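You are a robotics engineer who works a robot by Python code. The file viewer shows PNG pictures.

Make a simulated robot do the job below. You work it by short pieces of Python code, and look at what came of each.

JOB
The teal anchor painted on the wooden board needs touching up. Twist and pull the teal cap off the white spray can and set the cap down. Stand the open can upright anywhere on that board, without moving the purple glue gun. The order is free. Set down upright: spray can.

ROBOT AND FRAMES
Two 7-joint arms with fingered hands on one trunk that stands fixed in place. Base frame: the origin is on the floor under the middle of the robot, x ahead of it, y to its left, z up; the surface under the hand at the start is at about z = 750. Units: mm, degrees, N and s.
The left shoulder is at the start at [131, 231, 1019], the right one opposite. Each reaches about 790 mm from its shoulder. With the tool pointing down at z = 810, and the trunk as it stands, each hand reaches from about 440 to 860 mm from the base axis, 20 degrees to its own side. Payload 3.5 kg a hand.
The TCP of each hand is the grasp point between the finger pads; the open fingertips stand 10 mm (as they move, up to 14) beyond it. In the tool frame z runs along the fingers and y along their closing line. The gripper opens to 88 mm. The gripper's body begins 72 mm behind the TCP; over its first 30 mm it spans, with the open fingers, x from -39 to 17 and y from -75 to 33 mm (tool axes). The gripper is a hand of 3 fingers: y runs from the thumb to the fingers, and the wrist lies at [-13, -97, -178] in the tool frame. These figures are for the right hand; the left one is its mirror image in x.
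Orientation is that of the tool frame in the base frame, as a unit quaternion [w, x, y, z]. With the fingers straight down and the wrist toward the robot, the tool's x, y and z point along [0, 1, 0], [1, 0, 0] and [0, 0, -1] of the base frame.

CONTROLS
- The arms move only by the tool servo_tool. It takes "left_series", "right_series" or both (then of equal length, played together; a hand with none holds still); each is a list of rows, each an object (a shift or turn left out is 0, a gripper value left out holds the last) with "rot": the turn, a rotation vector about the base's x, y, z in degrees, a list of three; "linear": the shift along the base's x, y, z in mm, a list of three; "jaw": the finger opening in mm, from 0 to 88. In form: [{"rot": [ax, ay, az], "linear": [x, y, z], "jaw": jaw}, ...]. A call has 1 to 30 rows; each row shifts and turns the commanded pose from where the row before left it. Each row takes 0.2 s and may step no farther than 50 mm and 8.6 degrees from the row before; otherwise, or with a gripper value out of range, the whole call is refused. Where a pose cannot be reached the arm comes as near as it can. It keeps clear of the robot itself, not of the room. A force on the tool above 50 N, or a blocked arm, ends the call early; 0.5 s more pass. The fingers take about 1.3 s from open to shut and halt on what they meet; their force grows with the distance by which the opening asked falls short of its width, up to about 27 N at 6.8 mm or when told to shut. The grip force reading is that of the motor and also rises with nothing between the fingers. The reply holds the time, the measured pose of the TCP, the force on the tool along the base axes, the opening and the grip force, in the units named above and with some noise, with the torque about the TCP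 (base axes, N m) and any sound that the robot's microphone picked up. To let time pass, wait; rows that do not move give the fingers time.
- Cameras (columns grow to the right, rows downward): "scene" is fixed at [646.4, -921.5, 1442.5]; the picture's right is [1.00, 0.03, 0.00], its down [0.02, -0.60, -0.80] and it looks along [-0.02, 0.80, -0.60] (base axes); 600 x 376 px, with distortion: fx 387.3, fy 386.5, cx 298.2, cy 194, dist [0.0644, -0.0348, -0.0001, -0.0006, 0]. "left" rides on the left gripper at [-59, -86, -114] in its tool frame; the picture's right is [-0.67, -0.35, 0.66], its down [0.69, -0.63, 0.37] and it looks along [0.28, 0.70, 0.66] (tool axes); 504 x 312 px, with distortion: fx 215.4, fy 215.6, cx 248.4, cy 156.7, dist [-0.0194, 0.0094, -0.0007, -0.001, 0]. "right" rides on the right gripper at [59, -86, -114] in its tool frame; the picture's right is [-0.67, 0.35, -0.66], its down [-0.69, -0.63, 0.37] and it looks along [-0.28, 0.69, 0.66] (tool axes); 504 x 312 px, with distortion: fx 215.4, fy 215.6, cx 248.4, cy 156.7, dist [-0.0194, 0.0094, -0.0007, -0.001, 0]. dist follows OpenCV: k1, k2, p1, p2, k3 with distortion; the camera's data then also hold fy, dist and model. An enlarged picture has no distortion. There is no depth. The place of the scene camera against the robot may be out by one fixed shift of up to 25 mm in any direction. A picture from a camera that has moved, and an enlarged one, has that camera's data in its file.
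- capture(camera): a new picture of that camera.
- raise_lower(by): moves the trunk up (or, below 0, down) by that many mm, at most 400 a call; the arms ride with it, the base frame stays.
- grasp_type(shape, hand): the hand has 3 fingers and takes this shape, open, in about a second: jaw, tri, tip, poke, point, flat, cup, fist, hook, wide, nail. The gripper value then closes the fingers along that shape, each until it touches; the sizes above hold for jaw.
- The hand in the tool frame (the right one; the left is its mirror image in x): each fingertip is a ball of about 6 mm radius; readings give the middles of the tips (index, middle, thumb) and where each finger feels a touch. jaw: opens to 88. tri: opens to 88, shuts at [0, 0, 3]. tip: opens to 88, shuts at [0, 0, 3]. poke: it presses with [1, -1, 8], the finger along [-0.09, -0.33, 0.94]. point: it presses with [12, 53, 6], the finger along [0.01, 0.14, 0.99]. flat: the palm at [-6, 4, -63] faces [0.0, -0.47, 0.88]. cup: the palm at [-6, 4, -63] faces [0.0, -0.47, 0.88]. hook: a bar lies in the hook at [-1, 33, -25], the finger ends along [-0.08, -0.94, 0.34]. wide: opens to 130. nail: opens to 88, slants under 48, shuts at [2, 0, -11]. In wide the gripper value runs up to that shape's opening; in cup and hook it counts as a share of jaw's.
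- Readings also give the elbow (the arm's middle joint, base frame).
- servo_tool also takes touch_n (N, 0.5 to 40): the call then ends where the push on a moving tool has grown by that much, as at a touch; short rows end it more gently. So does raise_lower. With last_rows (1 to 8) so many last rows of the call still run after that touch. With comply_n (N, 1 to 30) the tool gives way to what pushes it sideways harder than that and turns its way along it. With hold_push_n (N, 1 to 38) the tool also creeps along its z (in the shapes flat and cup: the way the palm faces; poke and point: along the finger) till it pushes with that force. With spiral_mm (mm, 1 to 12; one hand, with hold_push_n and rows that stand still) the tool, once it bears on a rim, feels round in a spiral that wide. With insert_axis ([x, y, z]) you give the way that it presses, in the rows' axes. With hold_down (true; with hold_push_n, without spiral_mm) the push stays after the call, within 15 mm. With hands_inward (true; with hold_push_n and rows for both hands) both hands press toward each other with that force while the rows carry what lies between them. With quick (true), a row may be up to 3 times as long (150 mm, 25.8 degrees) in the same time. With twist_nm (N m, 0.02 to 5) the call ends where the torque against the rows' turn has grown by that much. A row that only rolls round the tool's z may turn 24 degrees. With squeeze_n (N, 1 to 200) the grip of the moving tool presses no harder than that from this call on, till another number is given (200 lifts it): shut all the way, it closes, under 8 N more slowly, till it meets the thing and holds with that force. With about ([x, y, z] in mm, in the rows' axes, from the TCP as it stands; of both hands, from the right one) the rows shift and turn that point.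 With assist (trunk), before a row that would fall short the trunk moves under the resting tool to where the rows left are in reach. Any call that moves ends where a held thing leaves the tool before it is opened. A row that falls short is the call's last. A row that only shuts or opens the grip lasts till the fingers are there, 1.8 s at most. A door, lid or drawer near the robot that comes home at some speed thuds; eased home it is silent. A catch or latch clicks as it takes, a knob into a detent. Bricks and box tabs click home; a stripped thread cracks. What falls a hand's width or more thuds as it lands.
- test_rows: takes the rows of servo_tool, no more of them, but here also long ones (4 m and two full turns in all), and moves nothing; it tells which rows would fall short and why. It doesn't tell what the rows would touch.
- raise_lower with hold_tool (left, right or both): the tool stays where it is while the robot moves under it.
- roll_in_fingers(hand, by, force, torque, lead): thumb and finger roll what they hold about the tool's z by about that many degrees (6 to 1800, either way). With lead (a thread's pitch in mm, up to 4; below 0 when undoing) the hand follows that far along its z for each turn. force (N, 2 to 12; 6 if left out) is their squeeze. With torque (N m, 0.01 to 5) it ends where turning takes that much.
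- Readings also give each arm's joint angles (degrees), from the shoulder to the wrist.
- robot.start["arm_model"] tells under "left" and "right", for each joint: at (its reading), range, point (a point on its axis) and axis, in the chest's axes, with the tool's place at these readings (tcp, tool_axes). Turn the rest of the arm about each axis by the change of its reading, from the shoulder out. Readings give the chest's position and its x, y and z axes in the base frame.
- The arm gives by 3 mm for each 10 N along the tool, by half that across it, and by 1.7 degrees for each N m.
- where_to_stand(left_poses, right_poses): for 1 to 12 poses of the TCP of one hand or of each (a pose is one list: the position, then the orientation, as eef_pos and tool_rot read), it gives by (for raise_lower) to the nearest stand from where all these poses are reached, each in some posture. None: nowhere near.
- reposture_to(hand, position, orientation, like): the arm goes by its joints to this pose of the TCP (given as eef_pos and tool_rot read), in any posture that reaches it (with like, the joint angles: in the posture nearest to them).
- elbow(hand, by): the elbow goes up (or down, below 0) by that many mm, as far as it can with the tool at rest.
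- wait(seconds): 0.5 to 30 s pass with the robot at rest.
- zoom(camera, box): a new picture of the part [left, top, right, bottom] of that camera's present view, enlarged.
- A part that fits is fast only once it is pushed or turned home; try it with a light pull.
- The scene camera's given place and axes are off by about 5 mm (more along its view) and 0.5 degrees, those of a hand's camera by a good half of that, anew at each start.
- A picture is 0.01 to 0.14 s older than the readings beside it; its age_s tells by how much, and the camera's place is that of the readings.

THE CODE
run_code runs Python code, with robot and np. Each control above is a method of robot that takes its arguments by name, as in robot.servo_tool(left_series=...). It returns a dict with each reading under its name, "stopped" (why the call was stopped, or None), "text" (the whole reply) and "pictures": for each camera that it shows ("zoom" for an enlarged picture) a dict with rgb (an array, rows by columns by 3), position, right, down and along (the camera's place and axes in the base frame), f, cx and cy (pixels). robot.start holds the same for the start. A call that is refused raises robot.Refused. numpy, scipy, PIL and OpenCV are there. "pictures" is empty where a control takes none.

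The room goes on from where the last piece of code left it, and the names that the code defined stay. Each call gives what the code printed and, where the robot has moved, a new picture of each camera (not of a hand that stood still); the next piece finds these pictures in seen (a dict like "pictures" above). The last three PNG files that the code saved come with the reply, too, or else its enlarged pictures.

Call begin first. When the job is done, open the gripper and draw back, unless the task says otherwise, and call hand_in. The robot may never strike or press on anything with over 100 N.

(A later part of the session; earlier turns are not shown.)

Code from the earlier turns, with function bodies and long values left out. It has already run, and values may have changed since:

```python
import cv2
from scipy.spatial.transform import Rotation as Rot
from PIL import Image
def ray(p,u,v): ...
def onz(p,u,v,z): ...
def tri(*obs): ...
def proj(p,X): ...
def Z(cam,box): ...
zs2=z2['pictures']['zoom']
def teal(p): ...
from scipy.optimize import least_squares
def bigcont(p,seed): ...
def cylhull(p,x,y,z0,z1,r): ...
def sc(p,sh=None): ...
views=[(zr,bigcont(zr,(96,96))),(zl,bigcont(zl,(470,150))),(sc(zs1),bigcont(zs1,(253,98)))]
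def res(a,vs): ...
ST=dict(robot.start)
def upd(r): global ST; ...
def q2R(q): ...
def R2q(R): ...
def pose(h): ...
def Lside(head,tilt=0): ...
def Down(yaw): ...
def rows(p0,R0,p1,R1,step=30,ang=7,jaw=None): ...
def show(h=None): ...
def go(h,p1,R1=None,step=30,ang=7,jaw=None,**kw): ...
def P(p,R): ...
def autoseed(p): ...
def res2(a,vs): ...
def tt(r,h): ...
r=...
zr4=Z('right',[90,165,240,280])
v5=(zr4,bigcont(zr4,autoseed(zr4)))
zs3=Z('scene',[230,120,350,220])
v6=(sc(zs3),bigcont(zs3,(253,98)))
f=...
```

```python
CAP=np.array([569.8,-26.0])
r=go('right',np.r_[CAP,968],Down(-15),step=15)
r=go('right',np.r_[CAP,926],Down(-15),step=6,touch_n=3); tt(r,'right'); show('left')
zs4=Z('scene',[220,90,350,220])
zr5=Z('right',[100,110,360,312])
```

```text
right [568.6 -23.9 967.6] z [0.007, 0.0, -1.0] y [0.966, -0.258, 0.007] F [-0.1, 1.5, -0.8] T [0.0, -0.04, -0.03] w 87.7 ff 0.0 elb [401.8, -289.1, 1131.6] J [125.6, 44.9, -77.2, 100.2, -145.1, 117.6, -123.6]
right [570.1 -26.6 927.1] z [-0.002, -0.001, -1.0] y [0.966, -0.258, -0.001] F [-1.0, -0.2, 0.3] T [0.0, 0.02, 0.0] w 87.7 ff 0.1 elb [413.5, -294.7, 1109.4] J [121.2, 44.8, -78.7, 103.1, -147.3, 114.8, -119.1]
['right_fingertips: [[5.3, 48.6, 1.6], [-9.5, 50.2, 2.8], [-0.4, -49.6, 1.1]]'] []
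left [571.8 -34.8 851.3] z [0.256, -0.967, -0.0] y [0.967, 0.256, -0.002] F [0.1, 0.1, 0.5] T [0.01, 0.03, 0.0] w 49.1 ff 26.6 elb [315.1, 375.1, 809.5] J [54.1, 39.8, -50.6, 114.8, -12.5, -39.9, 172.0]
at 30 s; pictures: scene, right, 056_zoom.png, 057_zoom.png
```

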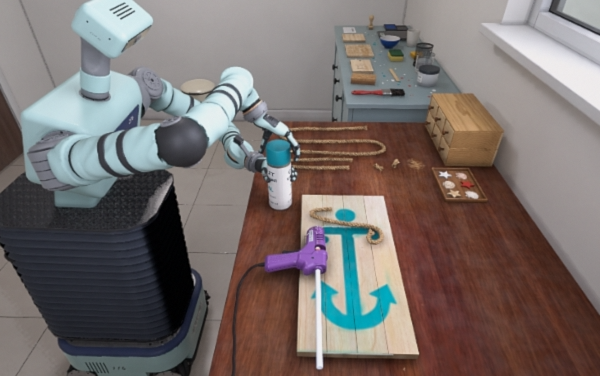

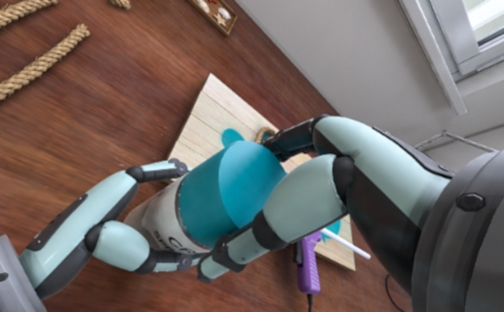

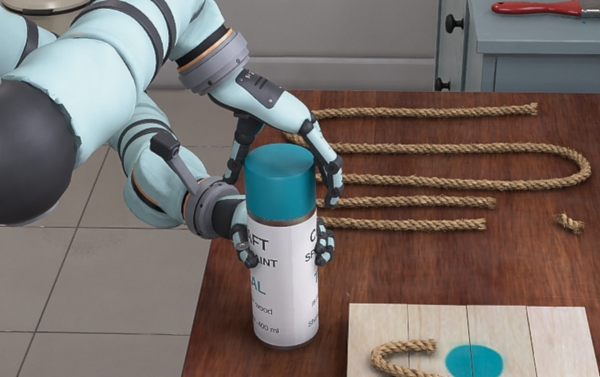

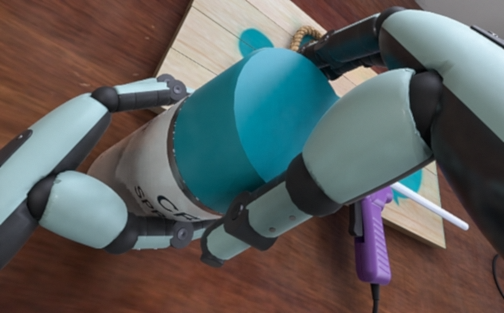

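```python
for j in (72,66,60,52,40):
    r=upd(robot.servo_tool(right_series=[{'jaw':j},{},{},{}])); show('right'); tt(r,'right'); tt(r,'left'); print(ST['left_gripper_width'],ST['left_finger_force'])
```

```text
right [570.1 -26.6 927.1] z [-0.004, -0.001, -1.0] y [0.966, -0.258, -0.004] F [-0.8, 1.5, 0.1] T [-0.01, 0.0, -0.02] w 70.2 ff 0.0 elb [413.5, -294.7, 1109.4] J [121.2, 44.8, -78.7, 103.1, -147.3, 114.8, -119.1]
['right_mean force: [-1.8, 0.66, 0.41]', 'right_fingertips: [[4.8, 41.6, 3.7], [-9.2, 42.1, 3.2], [-0.1, -43.4, 1.3]]'] []
['left_mean force: [1.86, -0.69, 0.36]', 'left_fingertips: [[-5.0, 32.7, 2.7], [9.8, 32.6, 3.0], [0.4, -32.3, 2.5]]', 'left_touch: [[-5.1, 31.4, -1.8], [8.8, 30.3, 1.4], [0.4, -31.4, -6.3]]'] []
49.0 26.9
right [569.9 -26.5 927.2] z [-0.004, -0.001, -1.0] y [0.966, -0.258, -0.004] F [-0.4, 0.4, -0.4] T [0.01, -0.04, -0.01] w 67.3 ff 0.0 elb [413.5, -294.7, 1109.4] J [121.2, 44.7, -78.7, 103.1, -147.3, 114.8, -119.1]
['right_mean force: [-1.13, 0.38, 0.3]', 'right_fingertips: [[5.1, 38.8, 3.3], [-8.8, 39.2, 2.8], [0.2, -40.9, 3.2]]', 'right_touch: [-, -, [1.1, -34.8, -19.9]]'] []
['left_mean force: [0.84, -0.48, 0.23]', 'left_fingertips: [[-5.0, 32.7, 2.7], [9.8, 32.6, 3.0], [0.4, -32.3, 2.5]]', 'left_touch: [[-5.5, 30.8, -2.2], [9.2, 29.2, 1.7], [-0.6, -30.9, -6.0]]'] []
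48.8 27.3
right [569.6 -26.3 927.2] z [-0.002, -0.001, -1.0] y [0.966, -0.258, -0.001] F [-1.9, 0.9, 0.2] T [0.02, -0.04, 0.01] w 63.5 ff 11.9 elb [413.5, -294.7, 1109.4] J [121.2, 44.7, -78.7, 103.2, -147.3, 114.8, -119.1]
['right_mean force: [-2.29, 0.53, 0.52]', 'right_fingertips: [[4.8, 34.9, 3.9], [-8.9, 35.3, 2.3], [0.1, -38.1, 3.0]]', 'right_touch: [[3.1, 31.3, 3.3], -, [1.5, -34.2, -18.6]]'] []
['left_mean force: [1.88, -0.83, 0.62]', 'left_fingertips: [[-5.0, 32.7, 2.7], [9.8, 32.6, 3.0], [0.4, -32.3, 2.5]]', 'left_touch: [[-5.1, 31.1, -1.9], [8.6, 29.6, 1.3], [0.3, -30.9, -6.0]]'] []
48.8 26.9
right [569.6 -26.5 927. ] z [-0.003, -0.002, -1.0] y [0.966, -0.258, -0.002] F [-2.7, 0.2, 0.3] T [-0.04, -0.04, 0.04] w 56.5 ff 18.4 elb [413.5, -294.7, 1109.4] J [121.2, 44.8, -78.8, 103.3, -147.4, 114.8, -119.1]
['right_mean force: [-2.8, 0.44, 0.36]', 'right_fingertips: [[4.8, 34.9, 3.9], [-9.8, 33.4, 2.8], [0.4, -36.1, 3.3]]', 'right_touch: [[5.3, 31.7, 3.2], [-7.9, 29.3, 2.8], [-0.7, -33.5, 3.8]]'] []
['left_mean force: [3.08, -0.8, 1.02]', 'left_fingertips: [[-5.0, 32.7, 2.7], [9.8, 32.6, 3.0], [0.4, -32.3, 2.5]]', 'left_touch: [[-5.0, 30.6, -1.7], [8.9, 30.0, 2.0], [-0.2, -30.4, -5.9]]'] []
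48.7 27.2
right [569.6 -26.6 927.1] z [-0.0, -0.003, -1.0] y [0.966, -0.258, 0.0] F [-3.5, -0.7, 0.6] T [-0.05, -0.03, 0.01] w 56.6 ff 26.7 elb [413.5, -294.7, 1109.4] J [121.2, 44.8, -78.8, 103.3, -147.4, 114.8, -119.1]
['right_mean force: [-2.82, 0.18, 0.02]', 'right_fingertips: [[5.6, 34.0, 2.9], [-10.4, 31.9, 3.1], [0.4, -36.1, 3.3]]', 'right_touch: [[5.5, 32.7, 3.4], [-8.1, 28.7, 2.7], [-0.7, -32.9, 2.1]]'] []
['left_mean force: [3.2, -0.27, 1.04]', 'left_fingertips: [[-5.0, 32.7, 2.7], [9.8, 32.6, 3.0], [0.4, -32.3, 2.5]]', 'left_touch: [[-5.3, 31.1, -2.3], [8.8, 29.3, 1.7], [0.2, -30.9, -5.7]]'] []
48.7 27.2
at 37 s; pictures: scene, right
```

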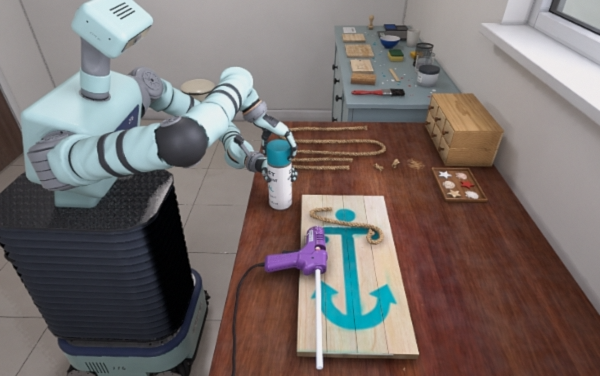

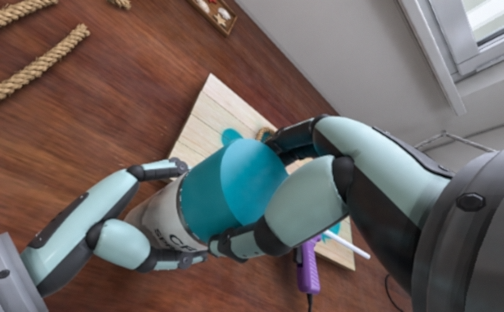

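```python
def both(r):
    for h in ('right','left'):
        p,R=pose(h); y=R.as_matrix()[:,1]
        print(' ',h,p,'yaw',round(np.degrees(np.arctan2(y[1],y[0])),1),'F',r.get(h+'_mean force',ST[h+'_wrist_force']),'T',ST[h+'_wrist_torque'],'w',ST[h+'_gripper_width'],ST[h+'_finger_force'],r.get(h+'_touch'))
    print('  stop',r['stopped'],[l for l in r['text'].split('\n') if not l.startswith(('left','right','time','trunk','chest'))])
for i in range(3):
    r=upd(robot.servo_tool(right_series=[{'rot':[0,0,2.5],'linear':[-0.2 if i==0 else 0,0,0.4]}]*2+[{},{}],twist_nm=1.5)); both(r)
```

```text
right [568.9 -27.1 925. ] yaw -10.3 F [-1.92, -1.5, 0.07] T [-0.09, -0.04, -0.14] w 55.8 27.1 [[4.1, 31.7, 3.2], [-8.8, 28.9, 4.0], [2.9, -33.2, 3.3]]
  left [571.2 -34.7 851.5] yaw 15.0 F [1.99, 0.86, 0.86] T [-0.01, 0.06, 0.12] w 48.7 27.2 [[-5.0, 30.7, -3.1], [9.1, 30.0, 1.8], [-0.5, -30.9, -5.6]]
  stop None []
  right [569.2 -27.3 925.2] yaw -5.7 F [-0.96, -1.02, -2.29] T [-0.04, -0.01, -0.26] w 54.2 27.3 [[4.3, 31.9, 2.6], [-8.7, 30.3, 3.5], [2.9, -31.8, 2.7]]
  left [571.3 -34.7 851.4] yaw 15.2 F [1.43, 0.6, 1.16] T [-0.02, 0.03, 0.25] w 48.7 26.4 [[-5.3, 31.3, -1.9], [8.9, 29.8, 2.3], [1.0, -31.4, -6.0]]
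  stop None []
  right [569.1 -27.2 925.2] yaw -0.5 F [-0.91, 0.09, -3.82] T [-0.02, -0.01, -0.32] w 54.3 26.6 [[3.7, 32.2, 3.0], [-9.1, 28.5, 3.4], [0.3, -32.2, 3.1]]
  left [571.4 -34.9 851.5] yaw 15.3 F [1.42, 0.3, 2.09] T [0.01, 0.11, 0.32] w 48.7 26.7 [[-5.3, 30.6, -2.6], [9.6, 30.3, 2.6], [0.7, -31.6, -6.1]]
  stop None []
at 40 s; pictures: scene, right
```

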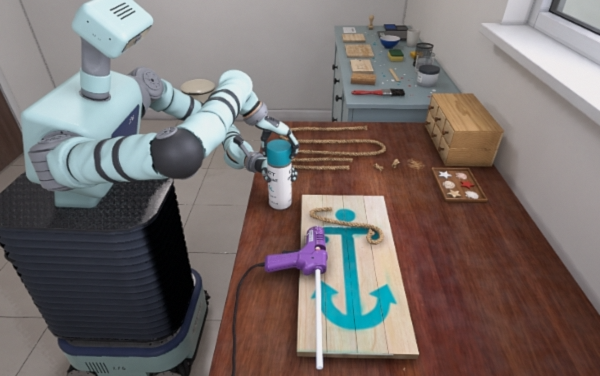

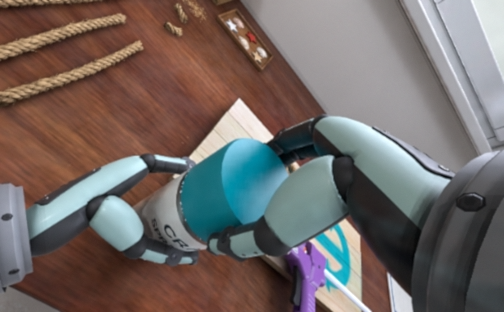

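```python
for i in range(3):
    r=upd(robot.servo_tool(right_series=[{'rot':[0,0,2.5],'linear':[0,0,1.0]}]*3+[{},{}],twist_nm=1.5)); both(r)
zs5=Z('scene',[230,110,340,220])
```

```text
right [570.  -27.1 931.6] yaw 7.4 F [-0.42, 0.4, 0.12] T [0.02, 0.01, -0.04] w 54.3 26.9 [[5.6, 32.3, 3.1], [-7.6, 29.9, 2.9], [-4.4, -32.2, 2.5]]
  left [570.8 -34.9 851.6] yaw 14.8 F [0.3, -0.43, 1.75] T [-0.04, 0.09, -0.01] w 48.6 26.8 [[-6.4, 31.0, -1.5], [8.7, 29.1, 1.6], [1.0, -31.0, -5.6]]
  stop None ['heard: pop']
  right [570.2 -26.3 933.3] yaw 15.0 F [-0.05, -0.17, -0.47] T [-0.02, 0.04, 0.02] w 54.4 27.1 [[5.8, 32.1, 2.8], [-8.4, 29.1, 3.5], [0.3, -32.0, 2.1]]
  left [570.8 -34.7 851.5] yaw 14.8 F [0.43, 0.38, 1.67] T [-0.06, 0.08, 0.0] w 49.0 26.5 [[-5.2, 30.9, -2.6], [9.3, 28.8, 2.3], [0.4, -32.9, -5.5]]
  stop None []
  right [570.1 -26.4 937.5] yaw 22.4 F [-0.45, 0.27, -0.29] T [-0.03, 0.01, 0.0] w 54.4 26.6 [[6.0, 32.1, 3.2], [-8.7, 28.7, 3.2], [1.0, -32.4, 2.6]]
  left [570.8 -34.8 851.5] yaw 14.8 F [0.47, 1.0, 1.59] T [-0.01, 0.06, -0.02] w 49.0 26.9 [[-6.6, 31.1, -1.5], [9.1, 29.2, 2.0], [0.7, -32.1, -7.0]]
  stop None []
at 43 s; pictures: scene, right, 072_zoom.png
```

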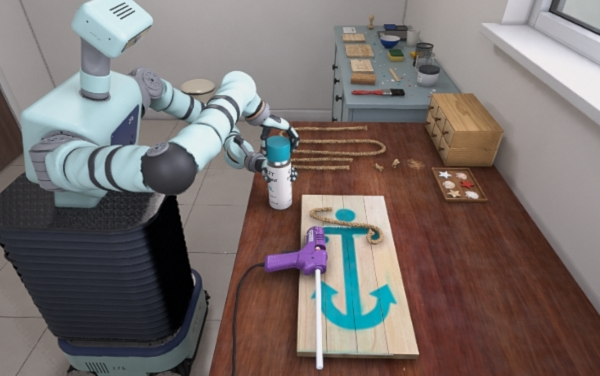

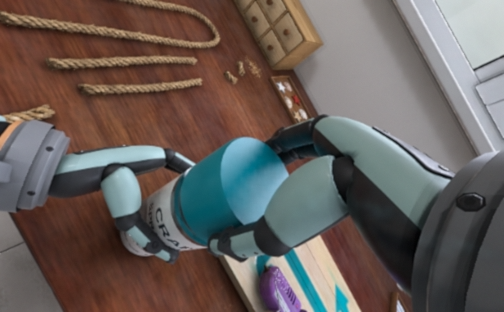

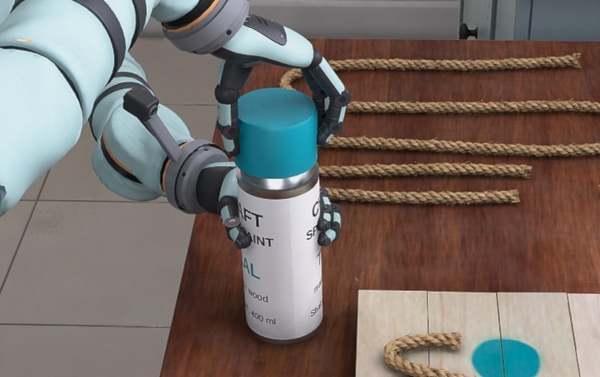

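```python
p,R=pose('right')
r=go('right',p+[0,0,65],R,step=8); both(r)
zs6=Z('scene',[220,80,350,220])
p0,R0=pose('right')
a=np.array([556,-160,1002.]);b=np.array([556,-160,772.])
print(robot.test_rows(right_series=rows(p0,R0,a,R0,50)+rows(a,R0,b,R0,40))['text'])
```

```text
right [ 568.3  -25.3 1000. ] z [-0.004, -0.002, -1.0] y [0.924, 0.382, -0.004] F [0.0, 0.5, 0.0] T [0.02, 0.02, -0.02] w 54.4 ff 27.3 elb [397.8, -340.8, 1118.1] J [119.6, 53.7, -66.7, 101.9, -128.6, 95.5, -153.3]
  right [ 568.3  -25.3 1000. ] yaw 22.4 F [0.0, 0.5, 0.0] T [0.02, 0.02, -0.02] w 54.4 27.3 [[6.1, 31.7, 2.4], [-8.0, 29.2, 3.6], [0.8, -31.6, 3.0]]
  left [571.1 -34.7 851.1] yaw 14.9 F [1.1, 0.1, 0.0] T [0.0, -0.01, -0.01] w 49.0 27.2 [[-6.6, 31.0, -1.9], [8.0, 28.5, 2.8], [-0.3, -32.1, -6.6]]
  stop None []
every row is in reach
right fingertips at the last pose, as now bent (base frame): [[587.0, -142.0, 771.0], [591.0, -157.0, 771.0], [524.0, -174.0, 771.0]]
at 46 s; pictures: scene, right, 075_zoom.png
```

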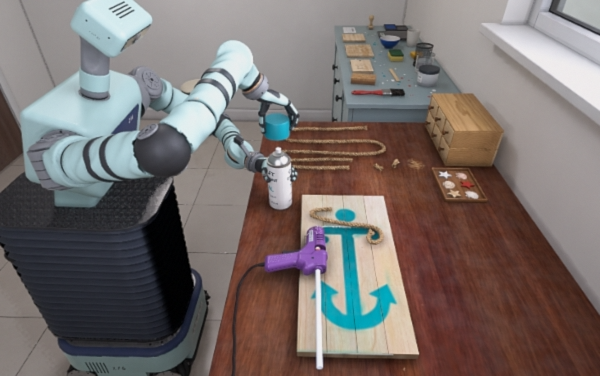

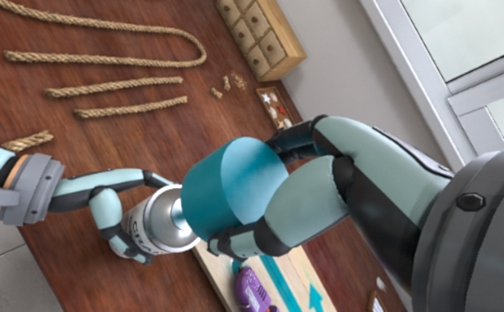

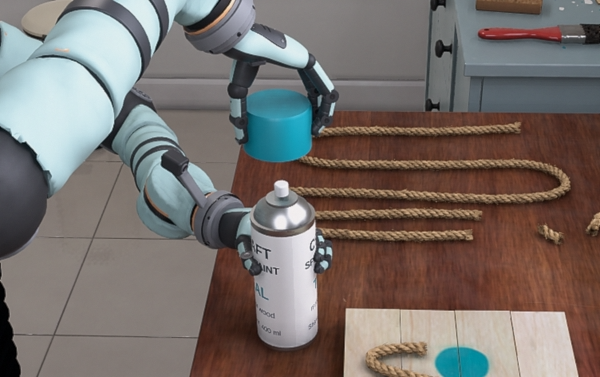

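```python
p,R=pose('right')
RD=Down(22)
r=go('right',[556,-155,1002],RD,step=20)
r=go('right',[556,-155,810],RD,step=20); both(r)
zs7=Z('scene',[210,150,380,310])
```

```text
right [ 557.9 -158.7 1003.7] z [-0.002, 0.001, -1.0] y [0.928, 0.372, -0.001] F [-0.8, -0.6, 0.4] T [0.03, 0.02, 0.02] w 54.4 ff 26.9 elb [327.8, -441.9, 1104.9] J [112.1, 76.4, -62.0, 112.0, -119.5, 90.6, -163.3]
right [ 554.2 -151.8  808.1] z [-0.002, 0.001, -1.0] y [0.928, 0.372, -0.001] F [-0.6, -0.4, 0.2] T [0.01, -0.01, 0.0] w 54.4 ff 27.5 elb [337.8, -456.5, 1018.4] J [88.9, 72.7, -69.4, 121.6, -141.5, 71.6, -143.0]
  right [ 554.2 -151.8  808.1] yaw 21.9 F [-0.6, -0.4, 0.2] T [0.01, -0.01, 0.0] w 54.4 27.5 [[4.9, 31.7, 3.1], [-8.1, 29.1, 3.3], [0.3, -32.0, 2.9]]
  left [571.  -35.3 852.8] yaw 14.8 F [0.0, 0.1, -0.7] T [0.01, 0.05, 0.01] w 49.0 27.0 [[-6.3, 31.3, -2.4], [7.0, 28.6, 2.2], [0.2, -32.3, -5.8]]
  stop None []
at 50 s; pictures: scene, right, 080_zoom.png
```

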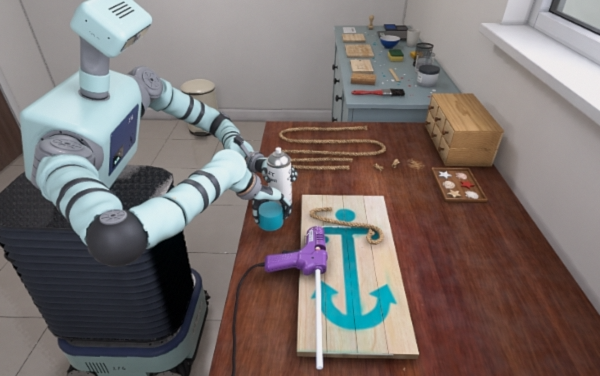

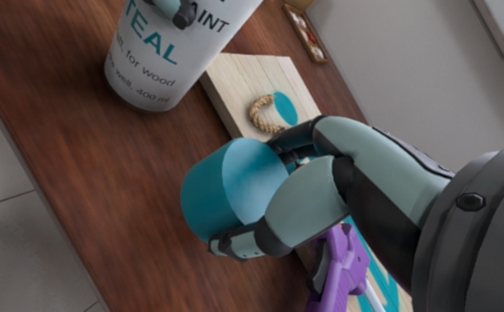

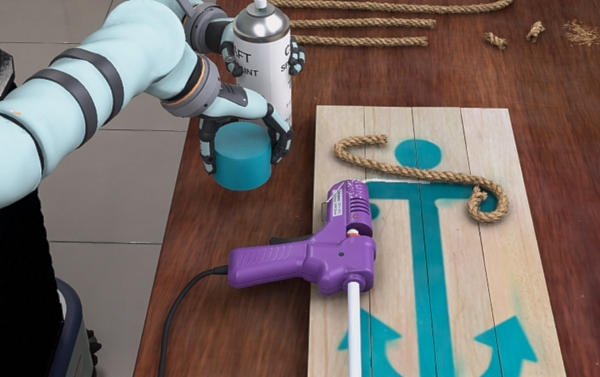

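```python
r=go('right',[555,-153,786],RD,step=6,touch_n=2.5); both(r)
if not r['stopped']:
    r=upd(robot.servo_tool(right_series=[{'linear':[0,0,-1.5]}]*16,touch_n=2.5)); both(r)
r=upd(robot.wait(seconds=0.5)); both(r)
```

```text
right [ 555.8 -153.   787.3] z [0.007, -0.0, -1.0] y [0.925, 0.38, 0.007] F [-0.5, 1.4, 0.7] T [0.04, 0.02, 0.01] w 54.4 ff 27.5 elb [337.3, -453.0, 1008.3] J [86.2, 71.8, -70.3, 121.0, -144.5, 69.2, -141.6]
  right [ 555.8 -153.   787.3] yaw 22.3 F [-0.5, 1.4, 0.7] T [0.04, 0.02, 0.01] w 54.4 27.5 [[5.2, 32.0, 2.9], [-7.7, 28.5, 3.2], [-0.7, -31.6, 2.6]]
  left [571.1 -35.3 852.8] yaw 14.9 F [0.5, 0.7, 1.2] T [-0.04, 0.0, -0.02] w 49.0 27.4 [[-5.6, 31.0, -2.5], [8.3, 28.8, 1.9], [0.3, -31.9, -5.8]]
  stop None []
  right [ 556.4 -155.2  771.3] yaw 22.3 F [1.3, 0.4, -0.2] T [0.01, 0.04, -0.01] w 54.3 27.0 [[4.9, 32.1, 3.2], [-8.1, 29.5, 2.5], [0.9, -31.7, 3.2]]
  left [571.1 -35.4 852.8] yaw 14.9 F [0.3, -0.4, 0.4] T [-0.03, 0.0, -0.02] w 49.0 27.5 [[-6.1, 31.4, -2.0], [7.9, 28.8, 2.4], [0.6, -32.3, -5.8]]
  stop stopped in row 13 (right hand): the force on the tool changed by as much as was asked; the commanded pose now lies on the row's line, as far along as the tool got ["stopped in row 13 (right hand): the force on the tool changed by as much as was asked; the commanded pose now lies on the row's line, as far along as the tool got"]
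  right [ 556.4 -155.2  771.4] yaw 22.3 F [-0.27, -0.01, 0.53] T [0.02, -0.03, -0.02] w 54.3 27.5 [[4.5, 31.6, 3.2], [-8.0, 28.7, 2.7], [0.7, -32.1, 3.3]]
  left [571.1 -35.3 852.8] yaw 14.9 F [0.16, 0.0, 0.28] T [-0.04, 0.0, -0.01] w 49.0 27.4 [[-5.9, 31.4, -2.1], [7.8, 29.5, 2.0], [0.4, -32.3, -6.0]]
  stop None []
at 55 s; pictures: scene, right
```

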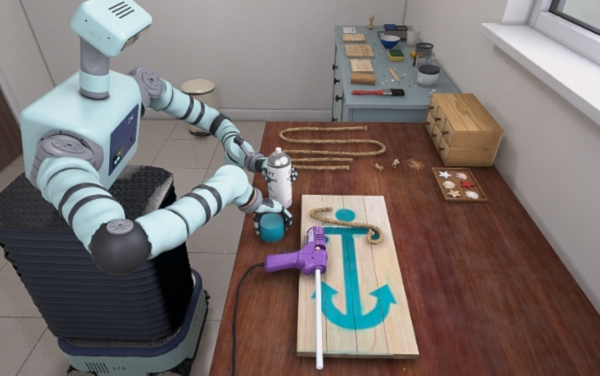

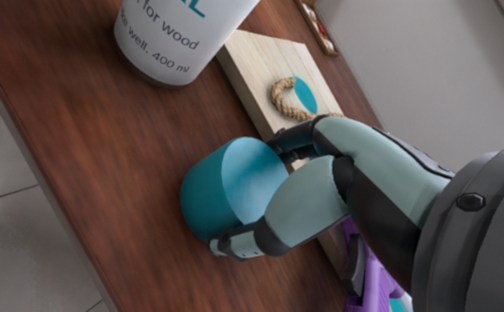

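```python
r=upd(robot.servo_tool(right_series=[{'linear':[0,0,-0.5]}]*3+[{},{},{}])); both(r)
```

```text
right [ 556.5 -155.   771. ] yaw 22.3 F [-0.33, 0.19, 1.9] T [0.0, -0.07, -0.02] w 54.4 26.6 [[4.9, 31.8, 2.7], [-7.8, 29.0, 2.8], [-1.3, -31.2, 2.7]]
  left [571.  -35.3 852.8] yaw 14.9 F [0.27, -0.38, -0.08] T [0.0, 0.03, -0.03] w 49.0 27.4 [[-5.6, 30.5, -1.6], [8.3, 28.8, 1.4], [0.2, -31.5, -6.2]]
  stop None []
at 57 s; pictures: scene
```

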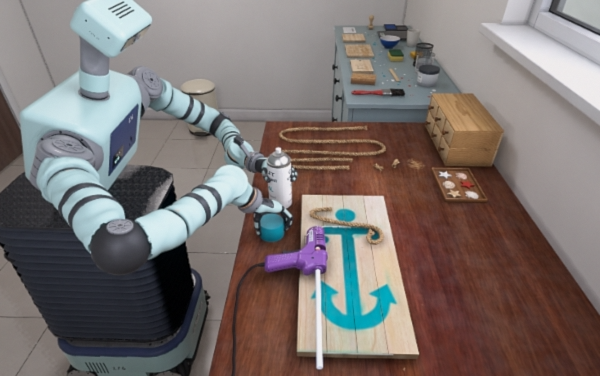

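```python
r=upd(robot.servo_tool(right_series=[{'jaw':62},{'jaw':70},{'jaw':78},{'jaw':86},{},{}])); both(r)
p,R=pose('right')
r=go('right',p+[0,0,50],R,step=8); both(r)
r=go('right',[550,-230,980],Down(10),step=25); both(r)
zs8=Z('scene',[230,130,420,290])
```

```text
right [ 555.6 -153.8  769.3] yaw 22.3 F [0.08, 0.04, 0.14] T [-0.01, 0.01, 0.03] w 80.0 0.0 None
  left [571.1 -35.4 852.8] yaw 14.9 F [0.07, 0.07, -0.04] T [-0.01, -0.02, 0.01] w 49.0 27.6 [[-5.9, 30.9, -1.7], [8.0, 29.0, 2.3], [0.1, -31.8, -6.0]]
  stop None []
right [ 555.5 -153.6  818.9] z [0.009, -0.001, -1.0] y [0.925, 0.38, 0.008] F [-0.4, 0.4, -1.1] T [0.03, -0.01, -0.03] w 80.0 ff 0.0 elb [335.7, -456.2, 1023.1] J [89.8, 73.5, -68.8, 121.7, -140.1, 71.6, -144.1]
  right [ 555.5 -153.6  818.9] yaw 22.3 F [-0.4, 0.4, -1.1] T [0.03, -0.01, -0.03] w 80.0 0.0 None
  left [571.1 -35.4 852.8] yaw 14.9 F [0.6, 0.0, -0.4] T [-0.06, -0.04, 0.01] w 49.0 27.1 [[-5.9, 30.8, -1.8], [7.2, 28.6, 1.6], [0.3, -32.1, -5.8]]
  stop None []
right [ 549.9 -231.4  979.7] z [-0.0, 0.006, -1.0] y [0.985, 0.175, 0.0] F [-0.7, -0.1, -0.2] T [0.0, -0.03, 0.02] w 80.0 ff 0.1 elb [280.5, -481.3, 1099.6] J [105.8, 87.9, -61.0, 117.7, -121.6, 89.2, -157.4]
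  right [ 549.9 -231.4  979.7] yaw 10.1 F [-0.7, -0.1, -0.2] T [0.0, -0.03, 0.02] w 80.0 0.1 None
  left [571.1 -35.6 852.8] yaw 14.9 F [-0.4, 1.0, 0.0] T [-0.02, -0.01, -0.03] w 49.1 26.5 [[-5.6, 30.9, -2.8], [8.7, 29.4, 2.0], [0.0, -31.6, -6.4]]
  stop None []
at 67 s; pictures: scene, right, 091_zoom.png
```

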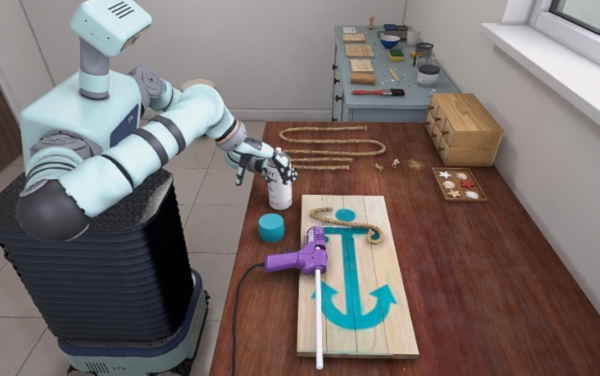

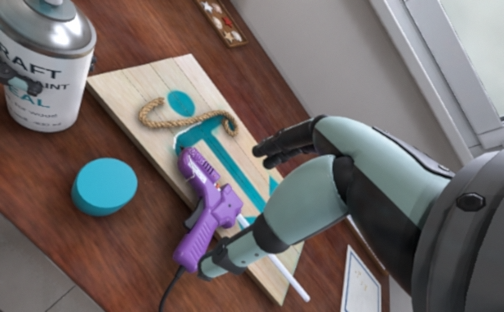

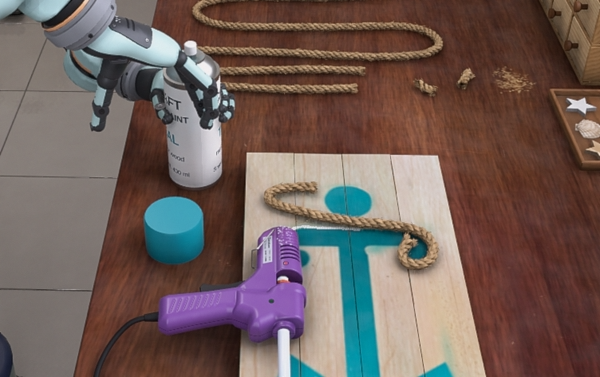

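```python
def topview(p,z,x0=480,x1=920,y0=-340,y1=80,s=1.6):
    ys=np.arange(y1,y0,-1/s);xs=np.arange(x0,x1,1/s)
    X,Y=np.meshgrid(xs,ys)
    q=proj(p,np.c_[X.ravel(),Y.ravel(),np.full(X.size,z)]).reshape(*X.shape,2).astype(np.float32)
    im=cv2.remap(np.ascontiguousarray(p['rgb']),q[...,0],q[...,1],cv2.INTER_LINEAR)
    for x in range(500,x1,50):
        cv2.line(im,(int((x-x0)*s),0),(int((x-x0)*s),im.shape[0]),(255,255,0),1);cv2.putText(im,str(x),(int((x-x0)*s)+2,12),0,0.4,(255,255,255))
    for y in range(-300,y1,50):
        cv2.line(im,(0,int((y1-y)*s)),(im.shape[1],int((y1-y)*s)),(255,255,0),1);cv2.putText(im,str(y),(2,int((y1-y)*s)-2),0,0.4,(255,255,255))
    return im
zr6=Z('right',[60,30,300,200])
Image.fromarray(topview(zr6,764)).save('top_r.png')
Image.fromarray(topview(sc(zs8),764)).save('top_s.png')
p0,R0=pose('left')
for head in (-75,-65,-55,-45):
    R=Lside(head); z_=R.as_matrix()[:,2]
    t=np.array([800,-65,0.])+z_*11
    a=p0+[0,0,55]; b=t+[0,0,a[2]]; c=t+[0,0,866]
    rs=rows(p0,R0,a,R0,60)+rows(a,R0,b,R,50)+rows(b,R,c,R,50)+rows(c,R,c-z_*90,R,50)
    print(head,len(rs),robot.test_rows(left_series=rs)['text'].split('\n')[0])
```

```text
-75 9 every row is in reach
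-65 9 every row is in reach
-55 9 every row is in reach
-45 9 every row is in reach
at 71 s; pictures: scene, top_r.png, top_s.png
```

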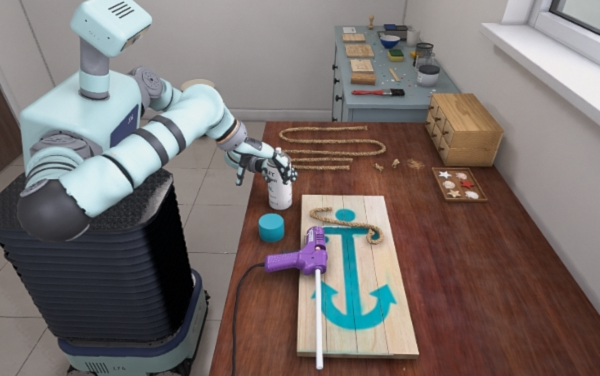

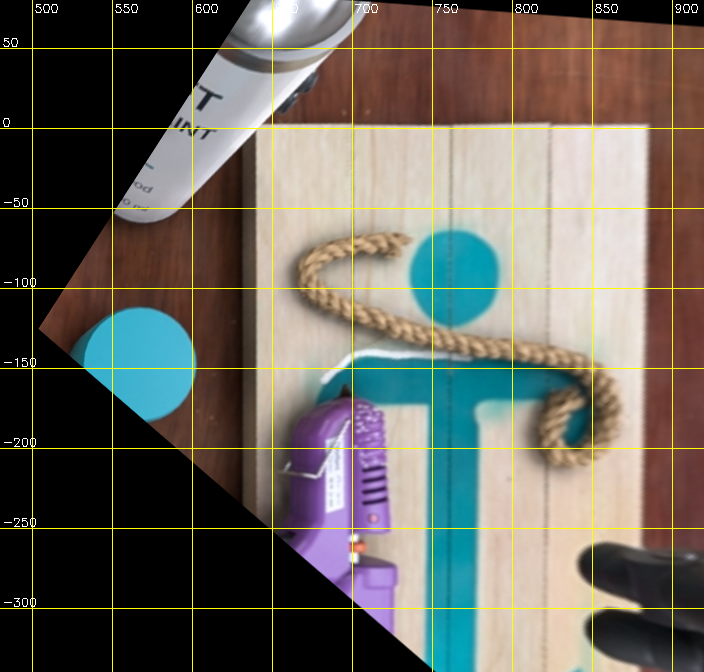

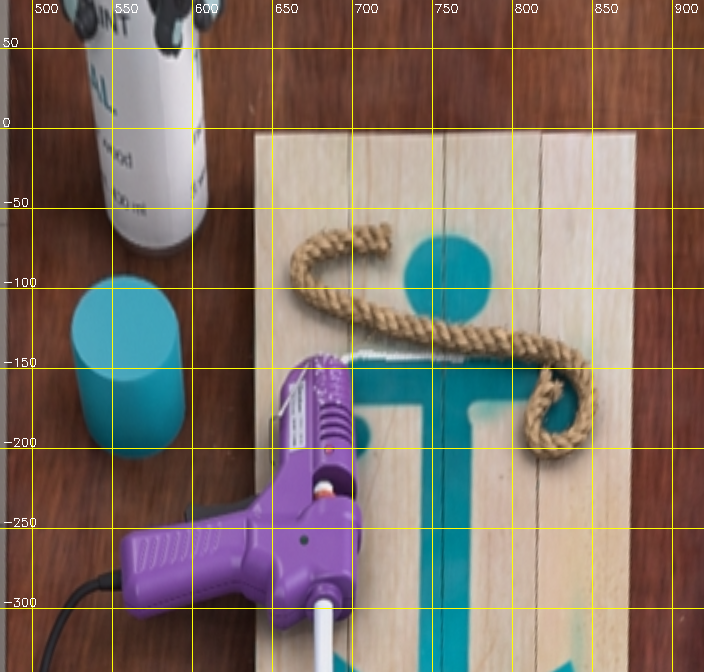

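```python
pG,RG=pose('left')
r=go('left',pG+[0,0,55],RG,step=6)
r=upd(robot.wait(seconds=0.6)); both(r)
zs9=Z('scene',[220,100,380,230])
```

```text
left [569.6 -34.8 907.8] z [0.257, -0.966, 0.003] y [0.966, 0.257, -0.001] F [-0.7, 0.1, -2.8] T [-0.03, 0.01, 0.02] w 49.1 ff 27.1 elb [310.4, 354.7, 798.3] J [52.2, 34.6, -39.0, 119.5, 7.8, -44.9, 150.8]
  right [ 550.2 -231.2  979.3] yaw 10.1 F [-0.22, 0.0, 0.02] T [0.01, 0.0, -0.01] w 80.0 0.0 None
  left [569.6 -34.8 907.8] yaw 14.9 F [-0.03, 0.09, -3.2] T [-0.08, 0.02, -0.02] w 49.1 26.6 [[-6.0, 31.4, -2.1], [8.8, 28.4, 1.6], [0.2, -31.4, -6.3]]
  stop None []
at 77 s; pictures: scene, left, 101_zoom.png
```

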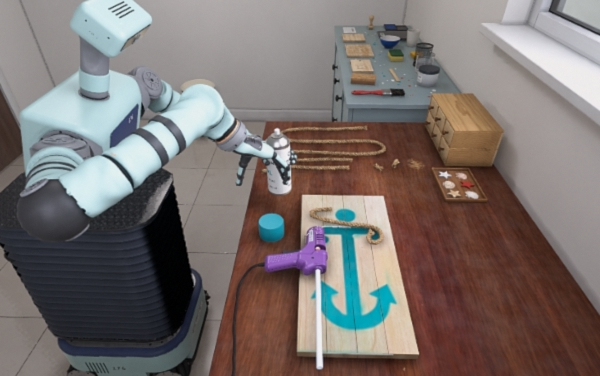

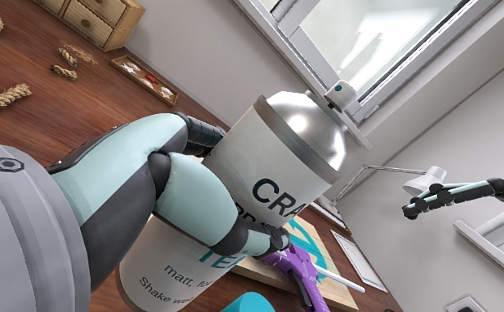

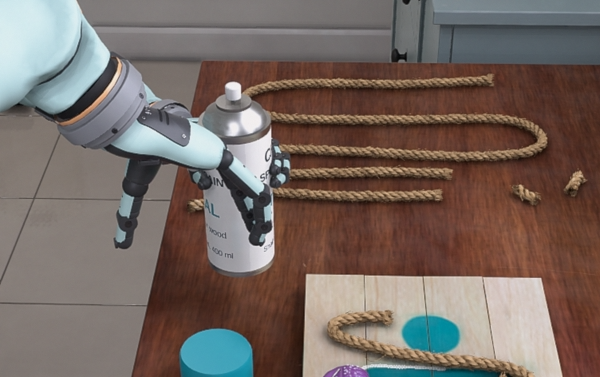

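```python
def Ryaw(d): return Rot.from_euler('z',d,degrees=True)*RG
R1=Ryaw(8);R2=Ryaw(15)
z2_=R2.as_matrix()[:,2]
T=np.array([803,-67,0.])+z2_*11*np.array([1,1,0])
p,_=pose('left')
mid=(p+T+[0,0,908])/2
r=go('left',mid,R1,step=12)
if not r['stopped']:
    r=go('left',T+[0,0,905],R2,step=12)
r=upd(robot.wait(seconds=0.6)); both(r)
zs10=Z('scene',[260,100,420,260])
```

```text
left [692.8 -55.4 906.8] z [0.388, -0.922, 0.006] y [0.922, 0.388, 0.001] F [0.6, -0.6, -3.3] T [-0.04, -0.03, -0.01] w 48.5 ff 27.0 elb [351.7, 279.6, 807.9] J [62.5, 21.8, -34.0, 92.0, 3.3, -37.0, 144.9]
left [807.4 -77.6 904.6] z [0.496, -0.868, -0.004] y [0.868, 0.496, -0.002] F [0.0, 0.8, -4.0] T [-0.01, -0.03, 0.0] w 48.5 ff 27.2 elb [388.9, 189.6, 868.3] J [78.6, 8.3, -26.0, 52.2, -13.7, -20.2, 146.0]
  right [ 550.3 -231.5  979.2] yaw 10.1 F [0.03, 0.23, 0.01] T [0.01, 0.0, 0.01] w 80.0 0.1 None
  left [807.5 -77.5 904.6] yaw 29.7 F [-0.01, -0.06, -3.76] T [-0.08, -0.02, -0.01] w 48.5 27.3 [[-5.0, 30.0, -1.9], [8.8, 29.6, 1.8], [-0.1, -31.5, -6.8]]
  stop None []
at 85 s; pictures: scene, left, 106_zoom.png
```

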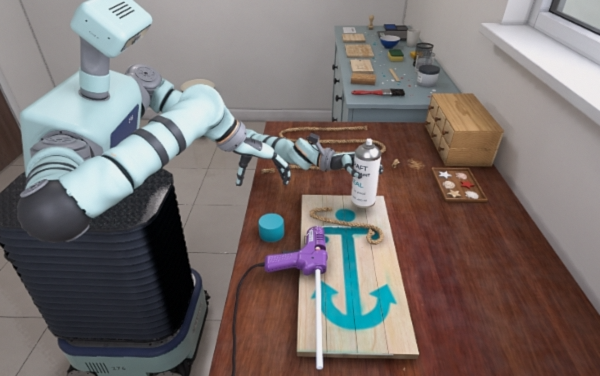

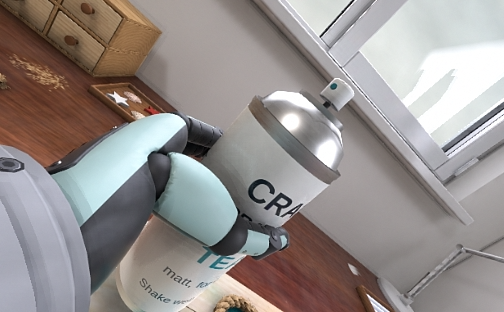

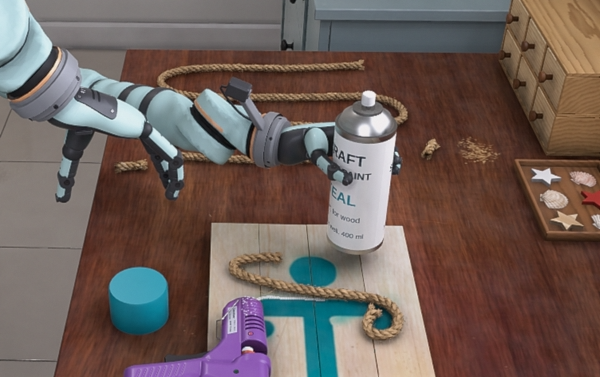

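```python
r=go('left',T+[0,0,882],R2,step=5,touch_n=4); both(r)
if not r['stopped']:
    r=upd(robot.servo_tool(left_series=[{'linear':[0,0,-1.0]}]*24,touch_n=3.5)); both(r)
r=upd(robot.wait(seconds=0.6)); both(r)
zs11=Z('scene',[300,130,420,250])
zr7=Z('right',[100,0,270,140])
```

```text
left [808.1 -75.  882. ] z [0.496, -0.868, -0.004] y [0.868, 0.496, -0.002] F [-0.5, 0.3, -3.4] T [0.0, -0.03, 0.01] w 49.0 ff 27.0 elb [385.9, 181.9, 859.3] J [77.1, 5.9, -22.5, 48.9, -20.3, -15.7, 145.8]
  right [ 550.3 -231.6  979.2] yaw 10.1 F [0.5, 0.5, 0.9] T [0.01, 0.03, 0.03] w 80.0 0.1 None
  left [808.1 -75.  882. ] yaw 29.7 F [-0.5, 0.3, -3.4] T [0.0, -0.03, 0.01] w 49.0 27.0 [[-4.2, 29.6, -1.4], [10.1, 29.1, 2.1], [1.0, -31.6, -7.3]]
  stop None []
  right [ 550.1 -232.   979.1] yaw 10.1 F [-0.6, 0.3, -0.7] T [0.0, -0.02, 0.02] w 80.0 0.1 None
  left [808.1 -76.8 874.3] yaw 29.7 F [0.8, -1.0, -1.0] T [0.02, -0.03, 0.01] w 49.0 26.7 [[-4.5, 30.1, -1.2], [10.2, 29.3, 2.2], [0.8, -30.7, -6.5]]
  stop stopped in row 11 (left hand): the force on the tool changed by as much as was asked; the commanded pose now lies on the row's line, as far along as the tool got ["stopped in row 11 (left hand): the force on the tool changed by as much as was asked; the commanded pose now lies on the row's line, as far along as the tool got"]
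  right [ 550.  -232.   979.3] yaw 10.1 F [0.17, 0.01, 0.01] T [-0.01, -0.04, 0.01] w 80.0 0.1 None
  left [808.2 -76.7 874.3] yaw 29.7 F [0.2, -0.6, -0.97] T [-0.03, -0.03, 0.03] w 49.0 27.3 [[-4.9, 29.8, -0.9], [9.3, 28.9, 1.7], [1.1, -30.5, -7.0]]
  stop None []
at 92 s; pictures: scene, left, 111_zoom.png, 112_zoom.png
```

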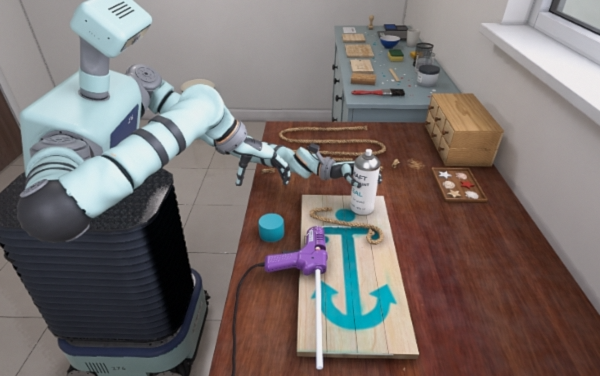

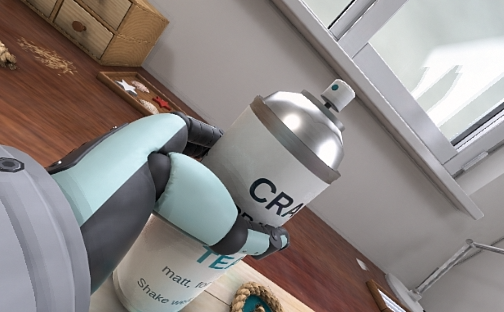

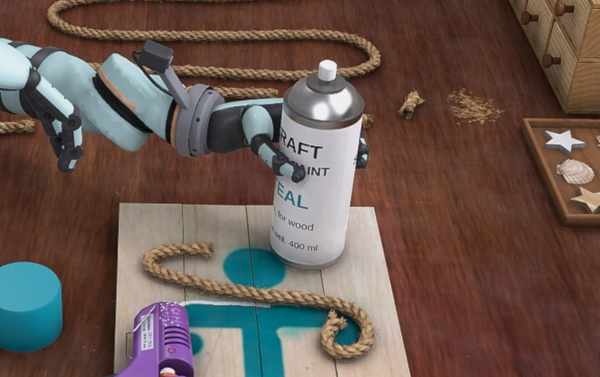

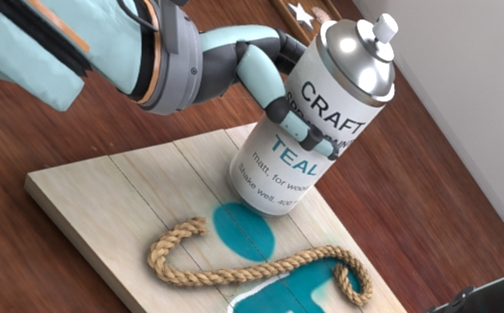

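```python
r=upd(robot.servo_tool(left_series=[{'linear':[0,0,-0.5]}]*3+[{},{},{}])); both(r)
for j in (50,56,61,66,72,80,88):
    r=upd(robot.servo_tool(left_series=[{'jaw':j},{},{}])); 
    print(j,ST['left_eef_pos'],r.get('left_mean force'),ST['left_gripper_width'],ST['left_finger_force'],r.get('left_touch'),r['stopped'],[l for l in r['text'].split('\n') if 'heard' in l])
r=upd(robot.servo_tool(left_series=[{'jaw':88}]+[{}]*4)); both(r); print(ST['left_fingertips'])
zs11=Z('scene',[300,130,420,250])
zr7=Z('right',[100,0,270,140])
```

```text
right [ 550.4 -230.3  979.5] yaw 10.1 F [0.03, -0.03, 0.25] T [0.0, 0.03, -0.05] w 80.0 0.0 None
  left [808.4 -74.8 873. ] yaw 29.7 F [-0.82, -0.93, 2.98] T [0.05, -0.03, 0.0] w 49.0 26.1 [[-5.3, 30.3, -0.5], [10.4, 28.9, 1.6], [0.9, -30.7, -6.6]]
  stop None []
50 [808.1, -76.7, 874.4] [-0.2, 0.53, -0.09] 50.6 8.4 [[-4.5, 30.5, -1.9], [8.4, 28.9, 2.2], [0.9, -29.6, -5.4]] None []
56 [808.1, -76.7, 874.7] [0.09, 0.11, -0.6] 55.4 0.0 None None []
61 [808.0, -76.4, 874.2] [0.08, 0.13, -0.44] 59.2 0.1 None None []
66 [808.0, -76.4, 874.2] [0.03, -0.02, 0.09] 63.1 0.1 None None []
72 [808.0, -76.4, 874.2] [-0.21, 0.1, -0.03] 70.5 0.0 None None []
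80 [808.0, -76.4, 874.2] [-0.04, -0.02, -0.03] 77.8 0.1 None None []
88 [808.0, -76.4, 874.2] [-0.02, 0.11, 0.01] 80.9 0.0 None None []
  right [ 550.8 -230.3  979.5] yaw 10.1 F [0.01, -0.27, -0.07] T [0.0, 0.04, 0.03] w 80.0 0.2 None
  left [808.  -76.4 874.2] yaw 29.7 F [0.06, 0.03, 0.06] T [-0.03, 0.0, 0.01] w 80.9 0.0 None
  stop None []
[[-4.8, 49.4, 1.8], [8.1, 49.9, 3.4], [0.0, -51.0, 1.0]]
at 109 s; pictures: scene, left, 123_zoom.png, 124_zoom.png
```

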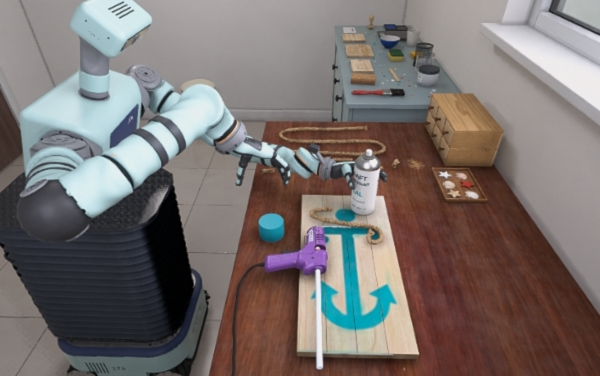

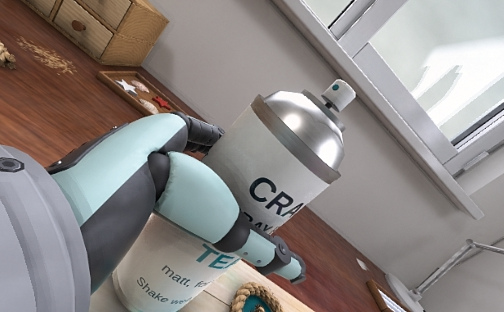

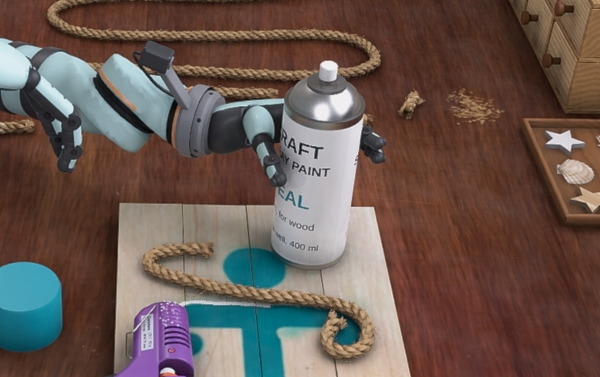

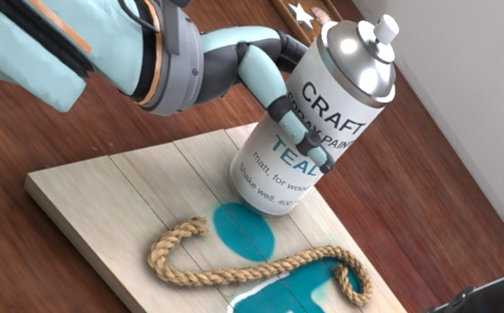

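```python
p,R=pose('left'); z_=R.as_matrix()[:,2]
r=go('left',p-z_*90+[0,0,10],R,step=7,touch_n=4)
if not r['stopped']:
    p,R=pose('left')
    r=go('left',p-z_*60+[-20,0,110],R,step=20)
    r=go('right',[530,-250,1080],Down(0),step=20,jaw=88)
r=upd(robot.wait(seconds=2)); both(r)
e2=Z('scene',[240,170,450,376])
e1=Z('scene',[240,130,420,270])
Image.fromarray(np.vstack([zs2['rgb'],e2['rgb']])).save('cmp.png')
Image.fromarray(e1['rgb']).save('final.png')
```

```text
left [764.5   2.8 883.6] z [0.497, -0.868, 0.003] y [0.868, 0.497, -0.003] F [-0.9, 0.3, 0.4] T [-0.04, -0.05, 0.04] w 80.9 ff 0.1 elb [360.1, 276.6, 821.8] J [64.5, 21.7, -29.1, 76.5, -3.4, -26.3, 144.5]
left [713.5  54.6 993.6] z [0.499, -0.866, 0.003] y [0.866, 0.499, -0.002] F [-0.5, 0.3, 0.2] T [0.03, 0.02, 0.0] w 80.9 ff 0.1 elb [364.1, 356.1, 860.3] J [66.4, 38.2, -27.9, 100.9, 21.3, -47.4, 146.2]
right [ 528.3 -252.1 1078.1] z [-0.001, -0.001, -1.0] y [1.0, -0.0, -0.001] F [-0.1, 0.4, -1.2] T [0.0, 0.0, 0.01] w 87.0 ff 0.0 elb [273.5, -471.2, 1136.1] J [121.7, 87.9, -61.5, 110.7, -124.7, 111.2, -163.9]
  right [ 528.4 -252.1 1077.9] yaw -0.0 F [0.0, 0.03, 0.17] T [0.05, 0.02, 0.04] w 87.0 0.0 None
  left [713.7  54.3 993.4] yaw 29.9 F [0.18, 0.18, 0.11] T [-0.03, 0.05, 0.01] w 80.9 0.1 None
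  stop None []
at 121 s; pictures: scene, right, left, cmp.png, final.png
```

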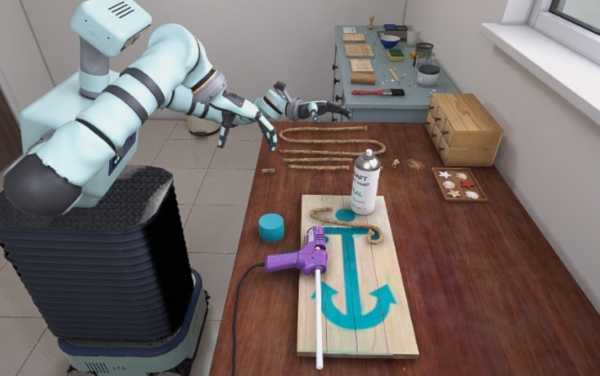

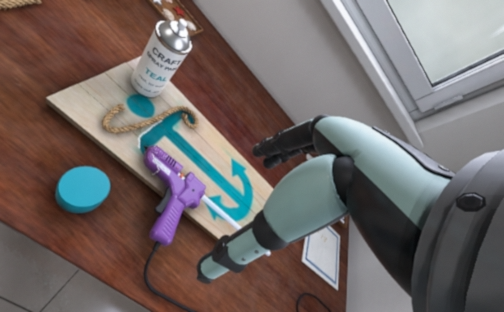

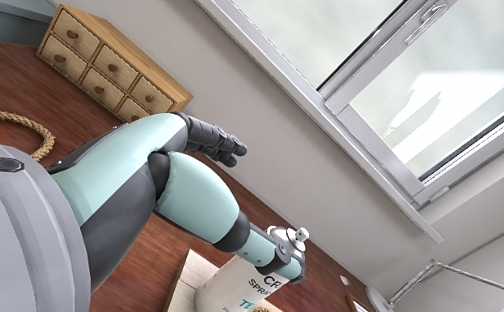

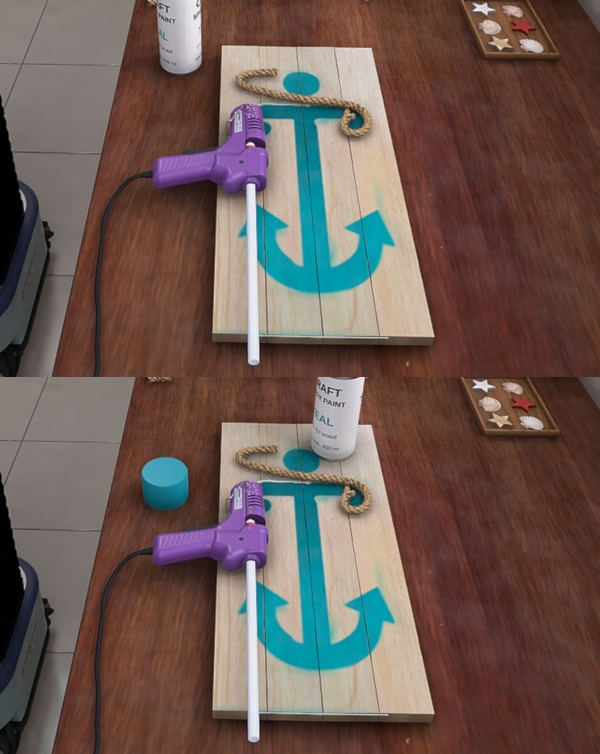

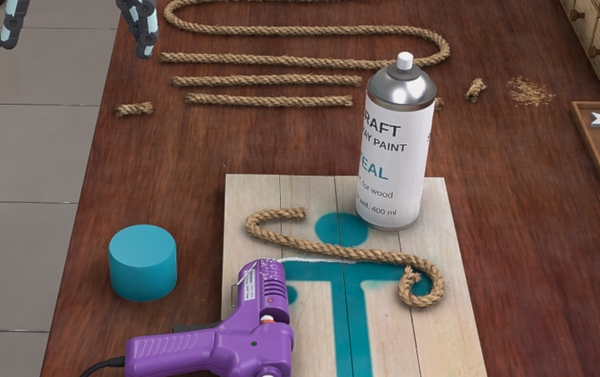

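Request:
hand_in()

```text
Handed in.
```

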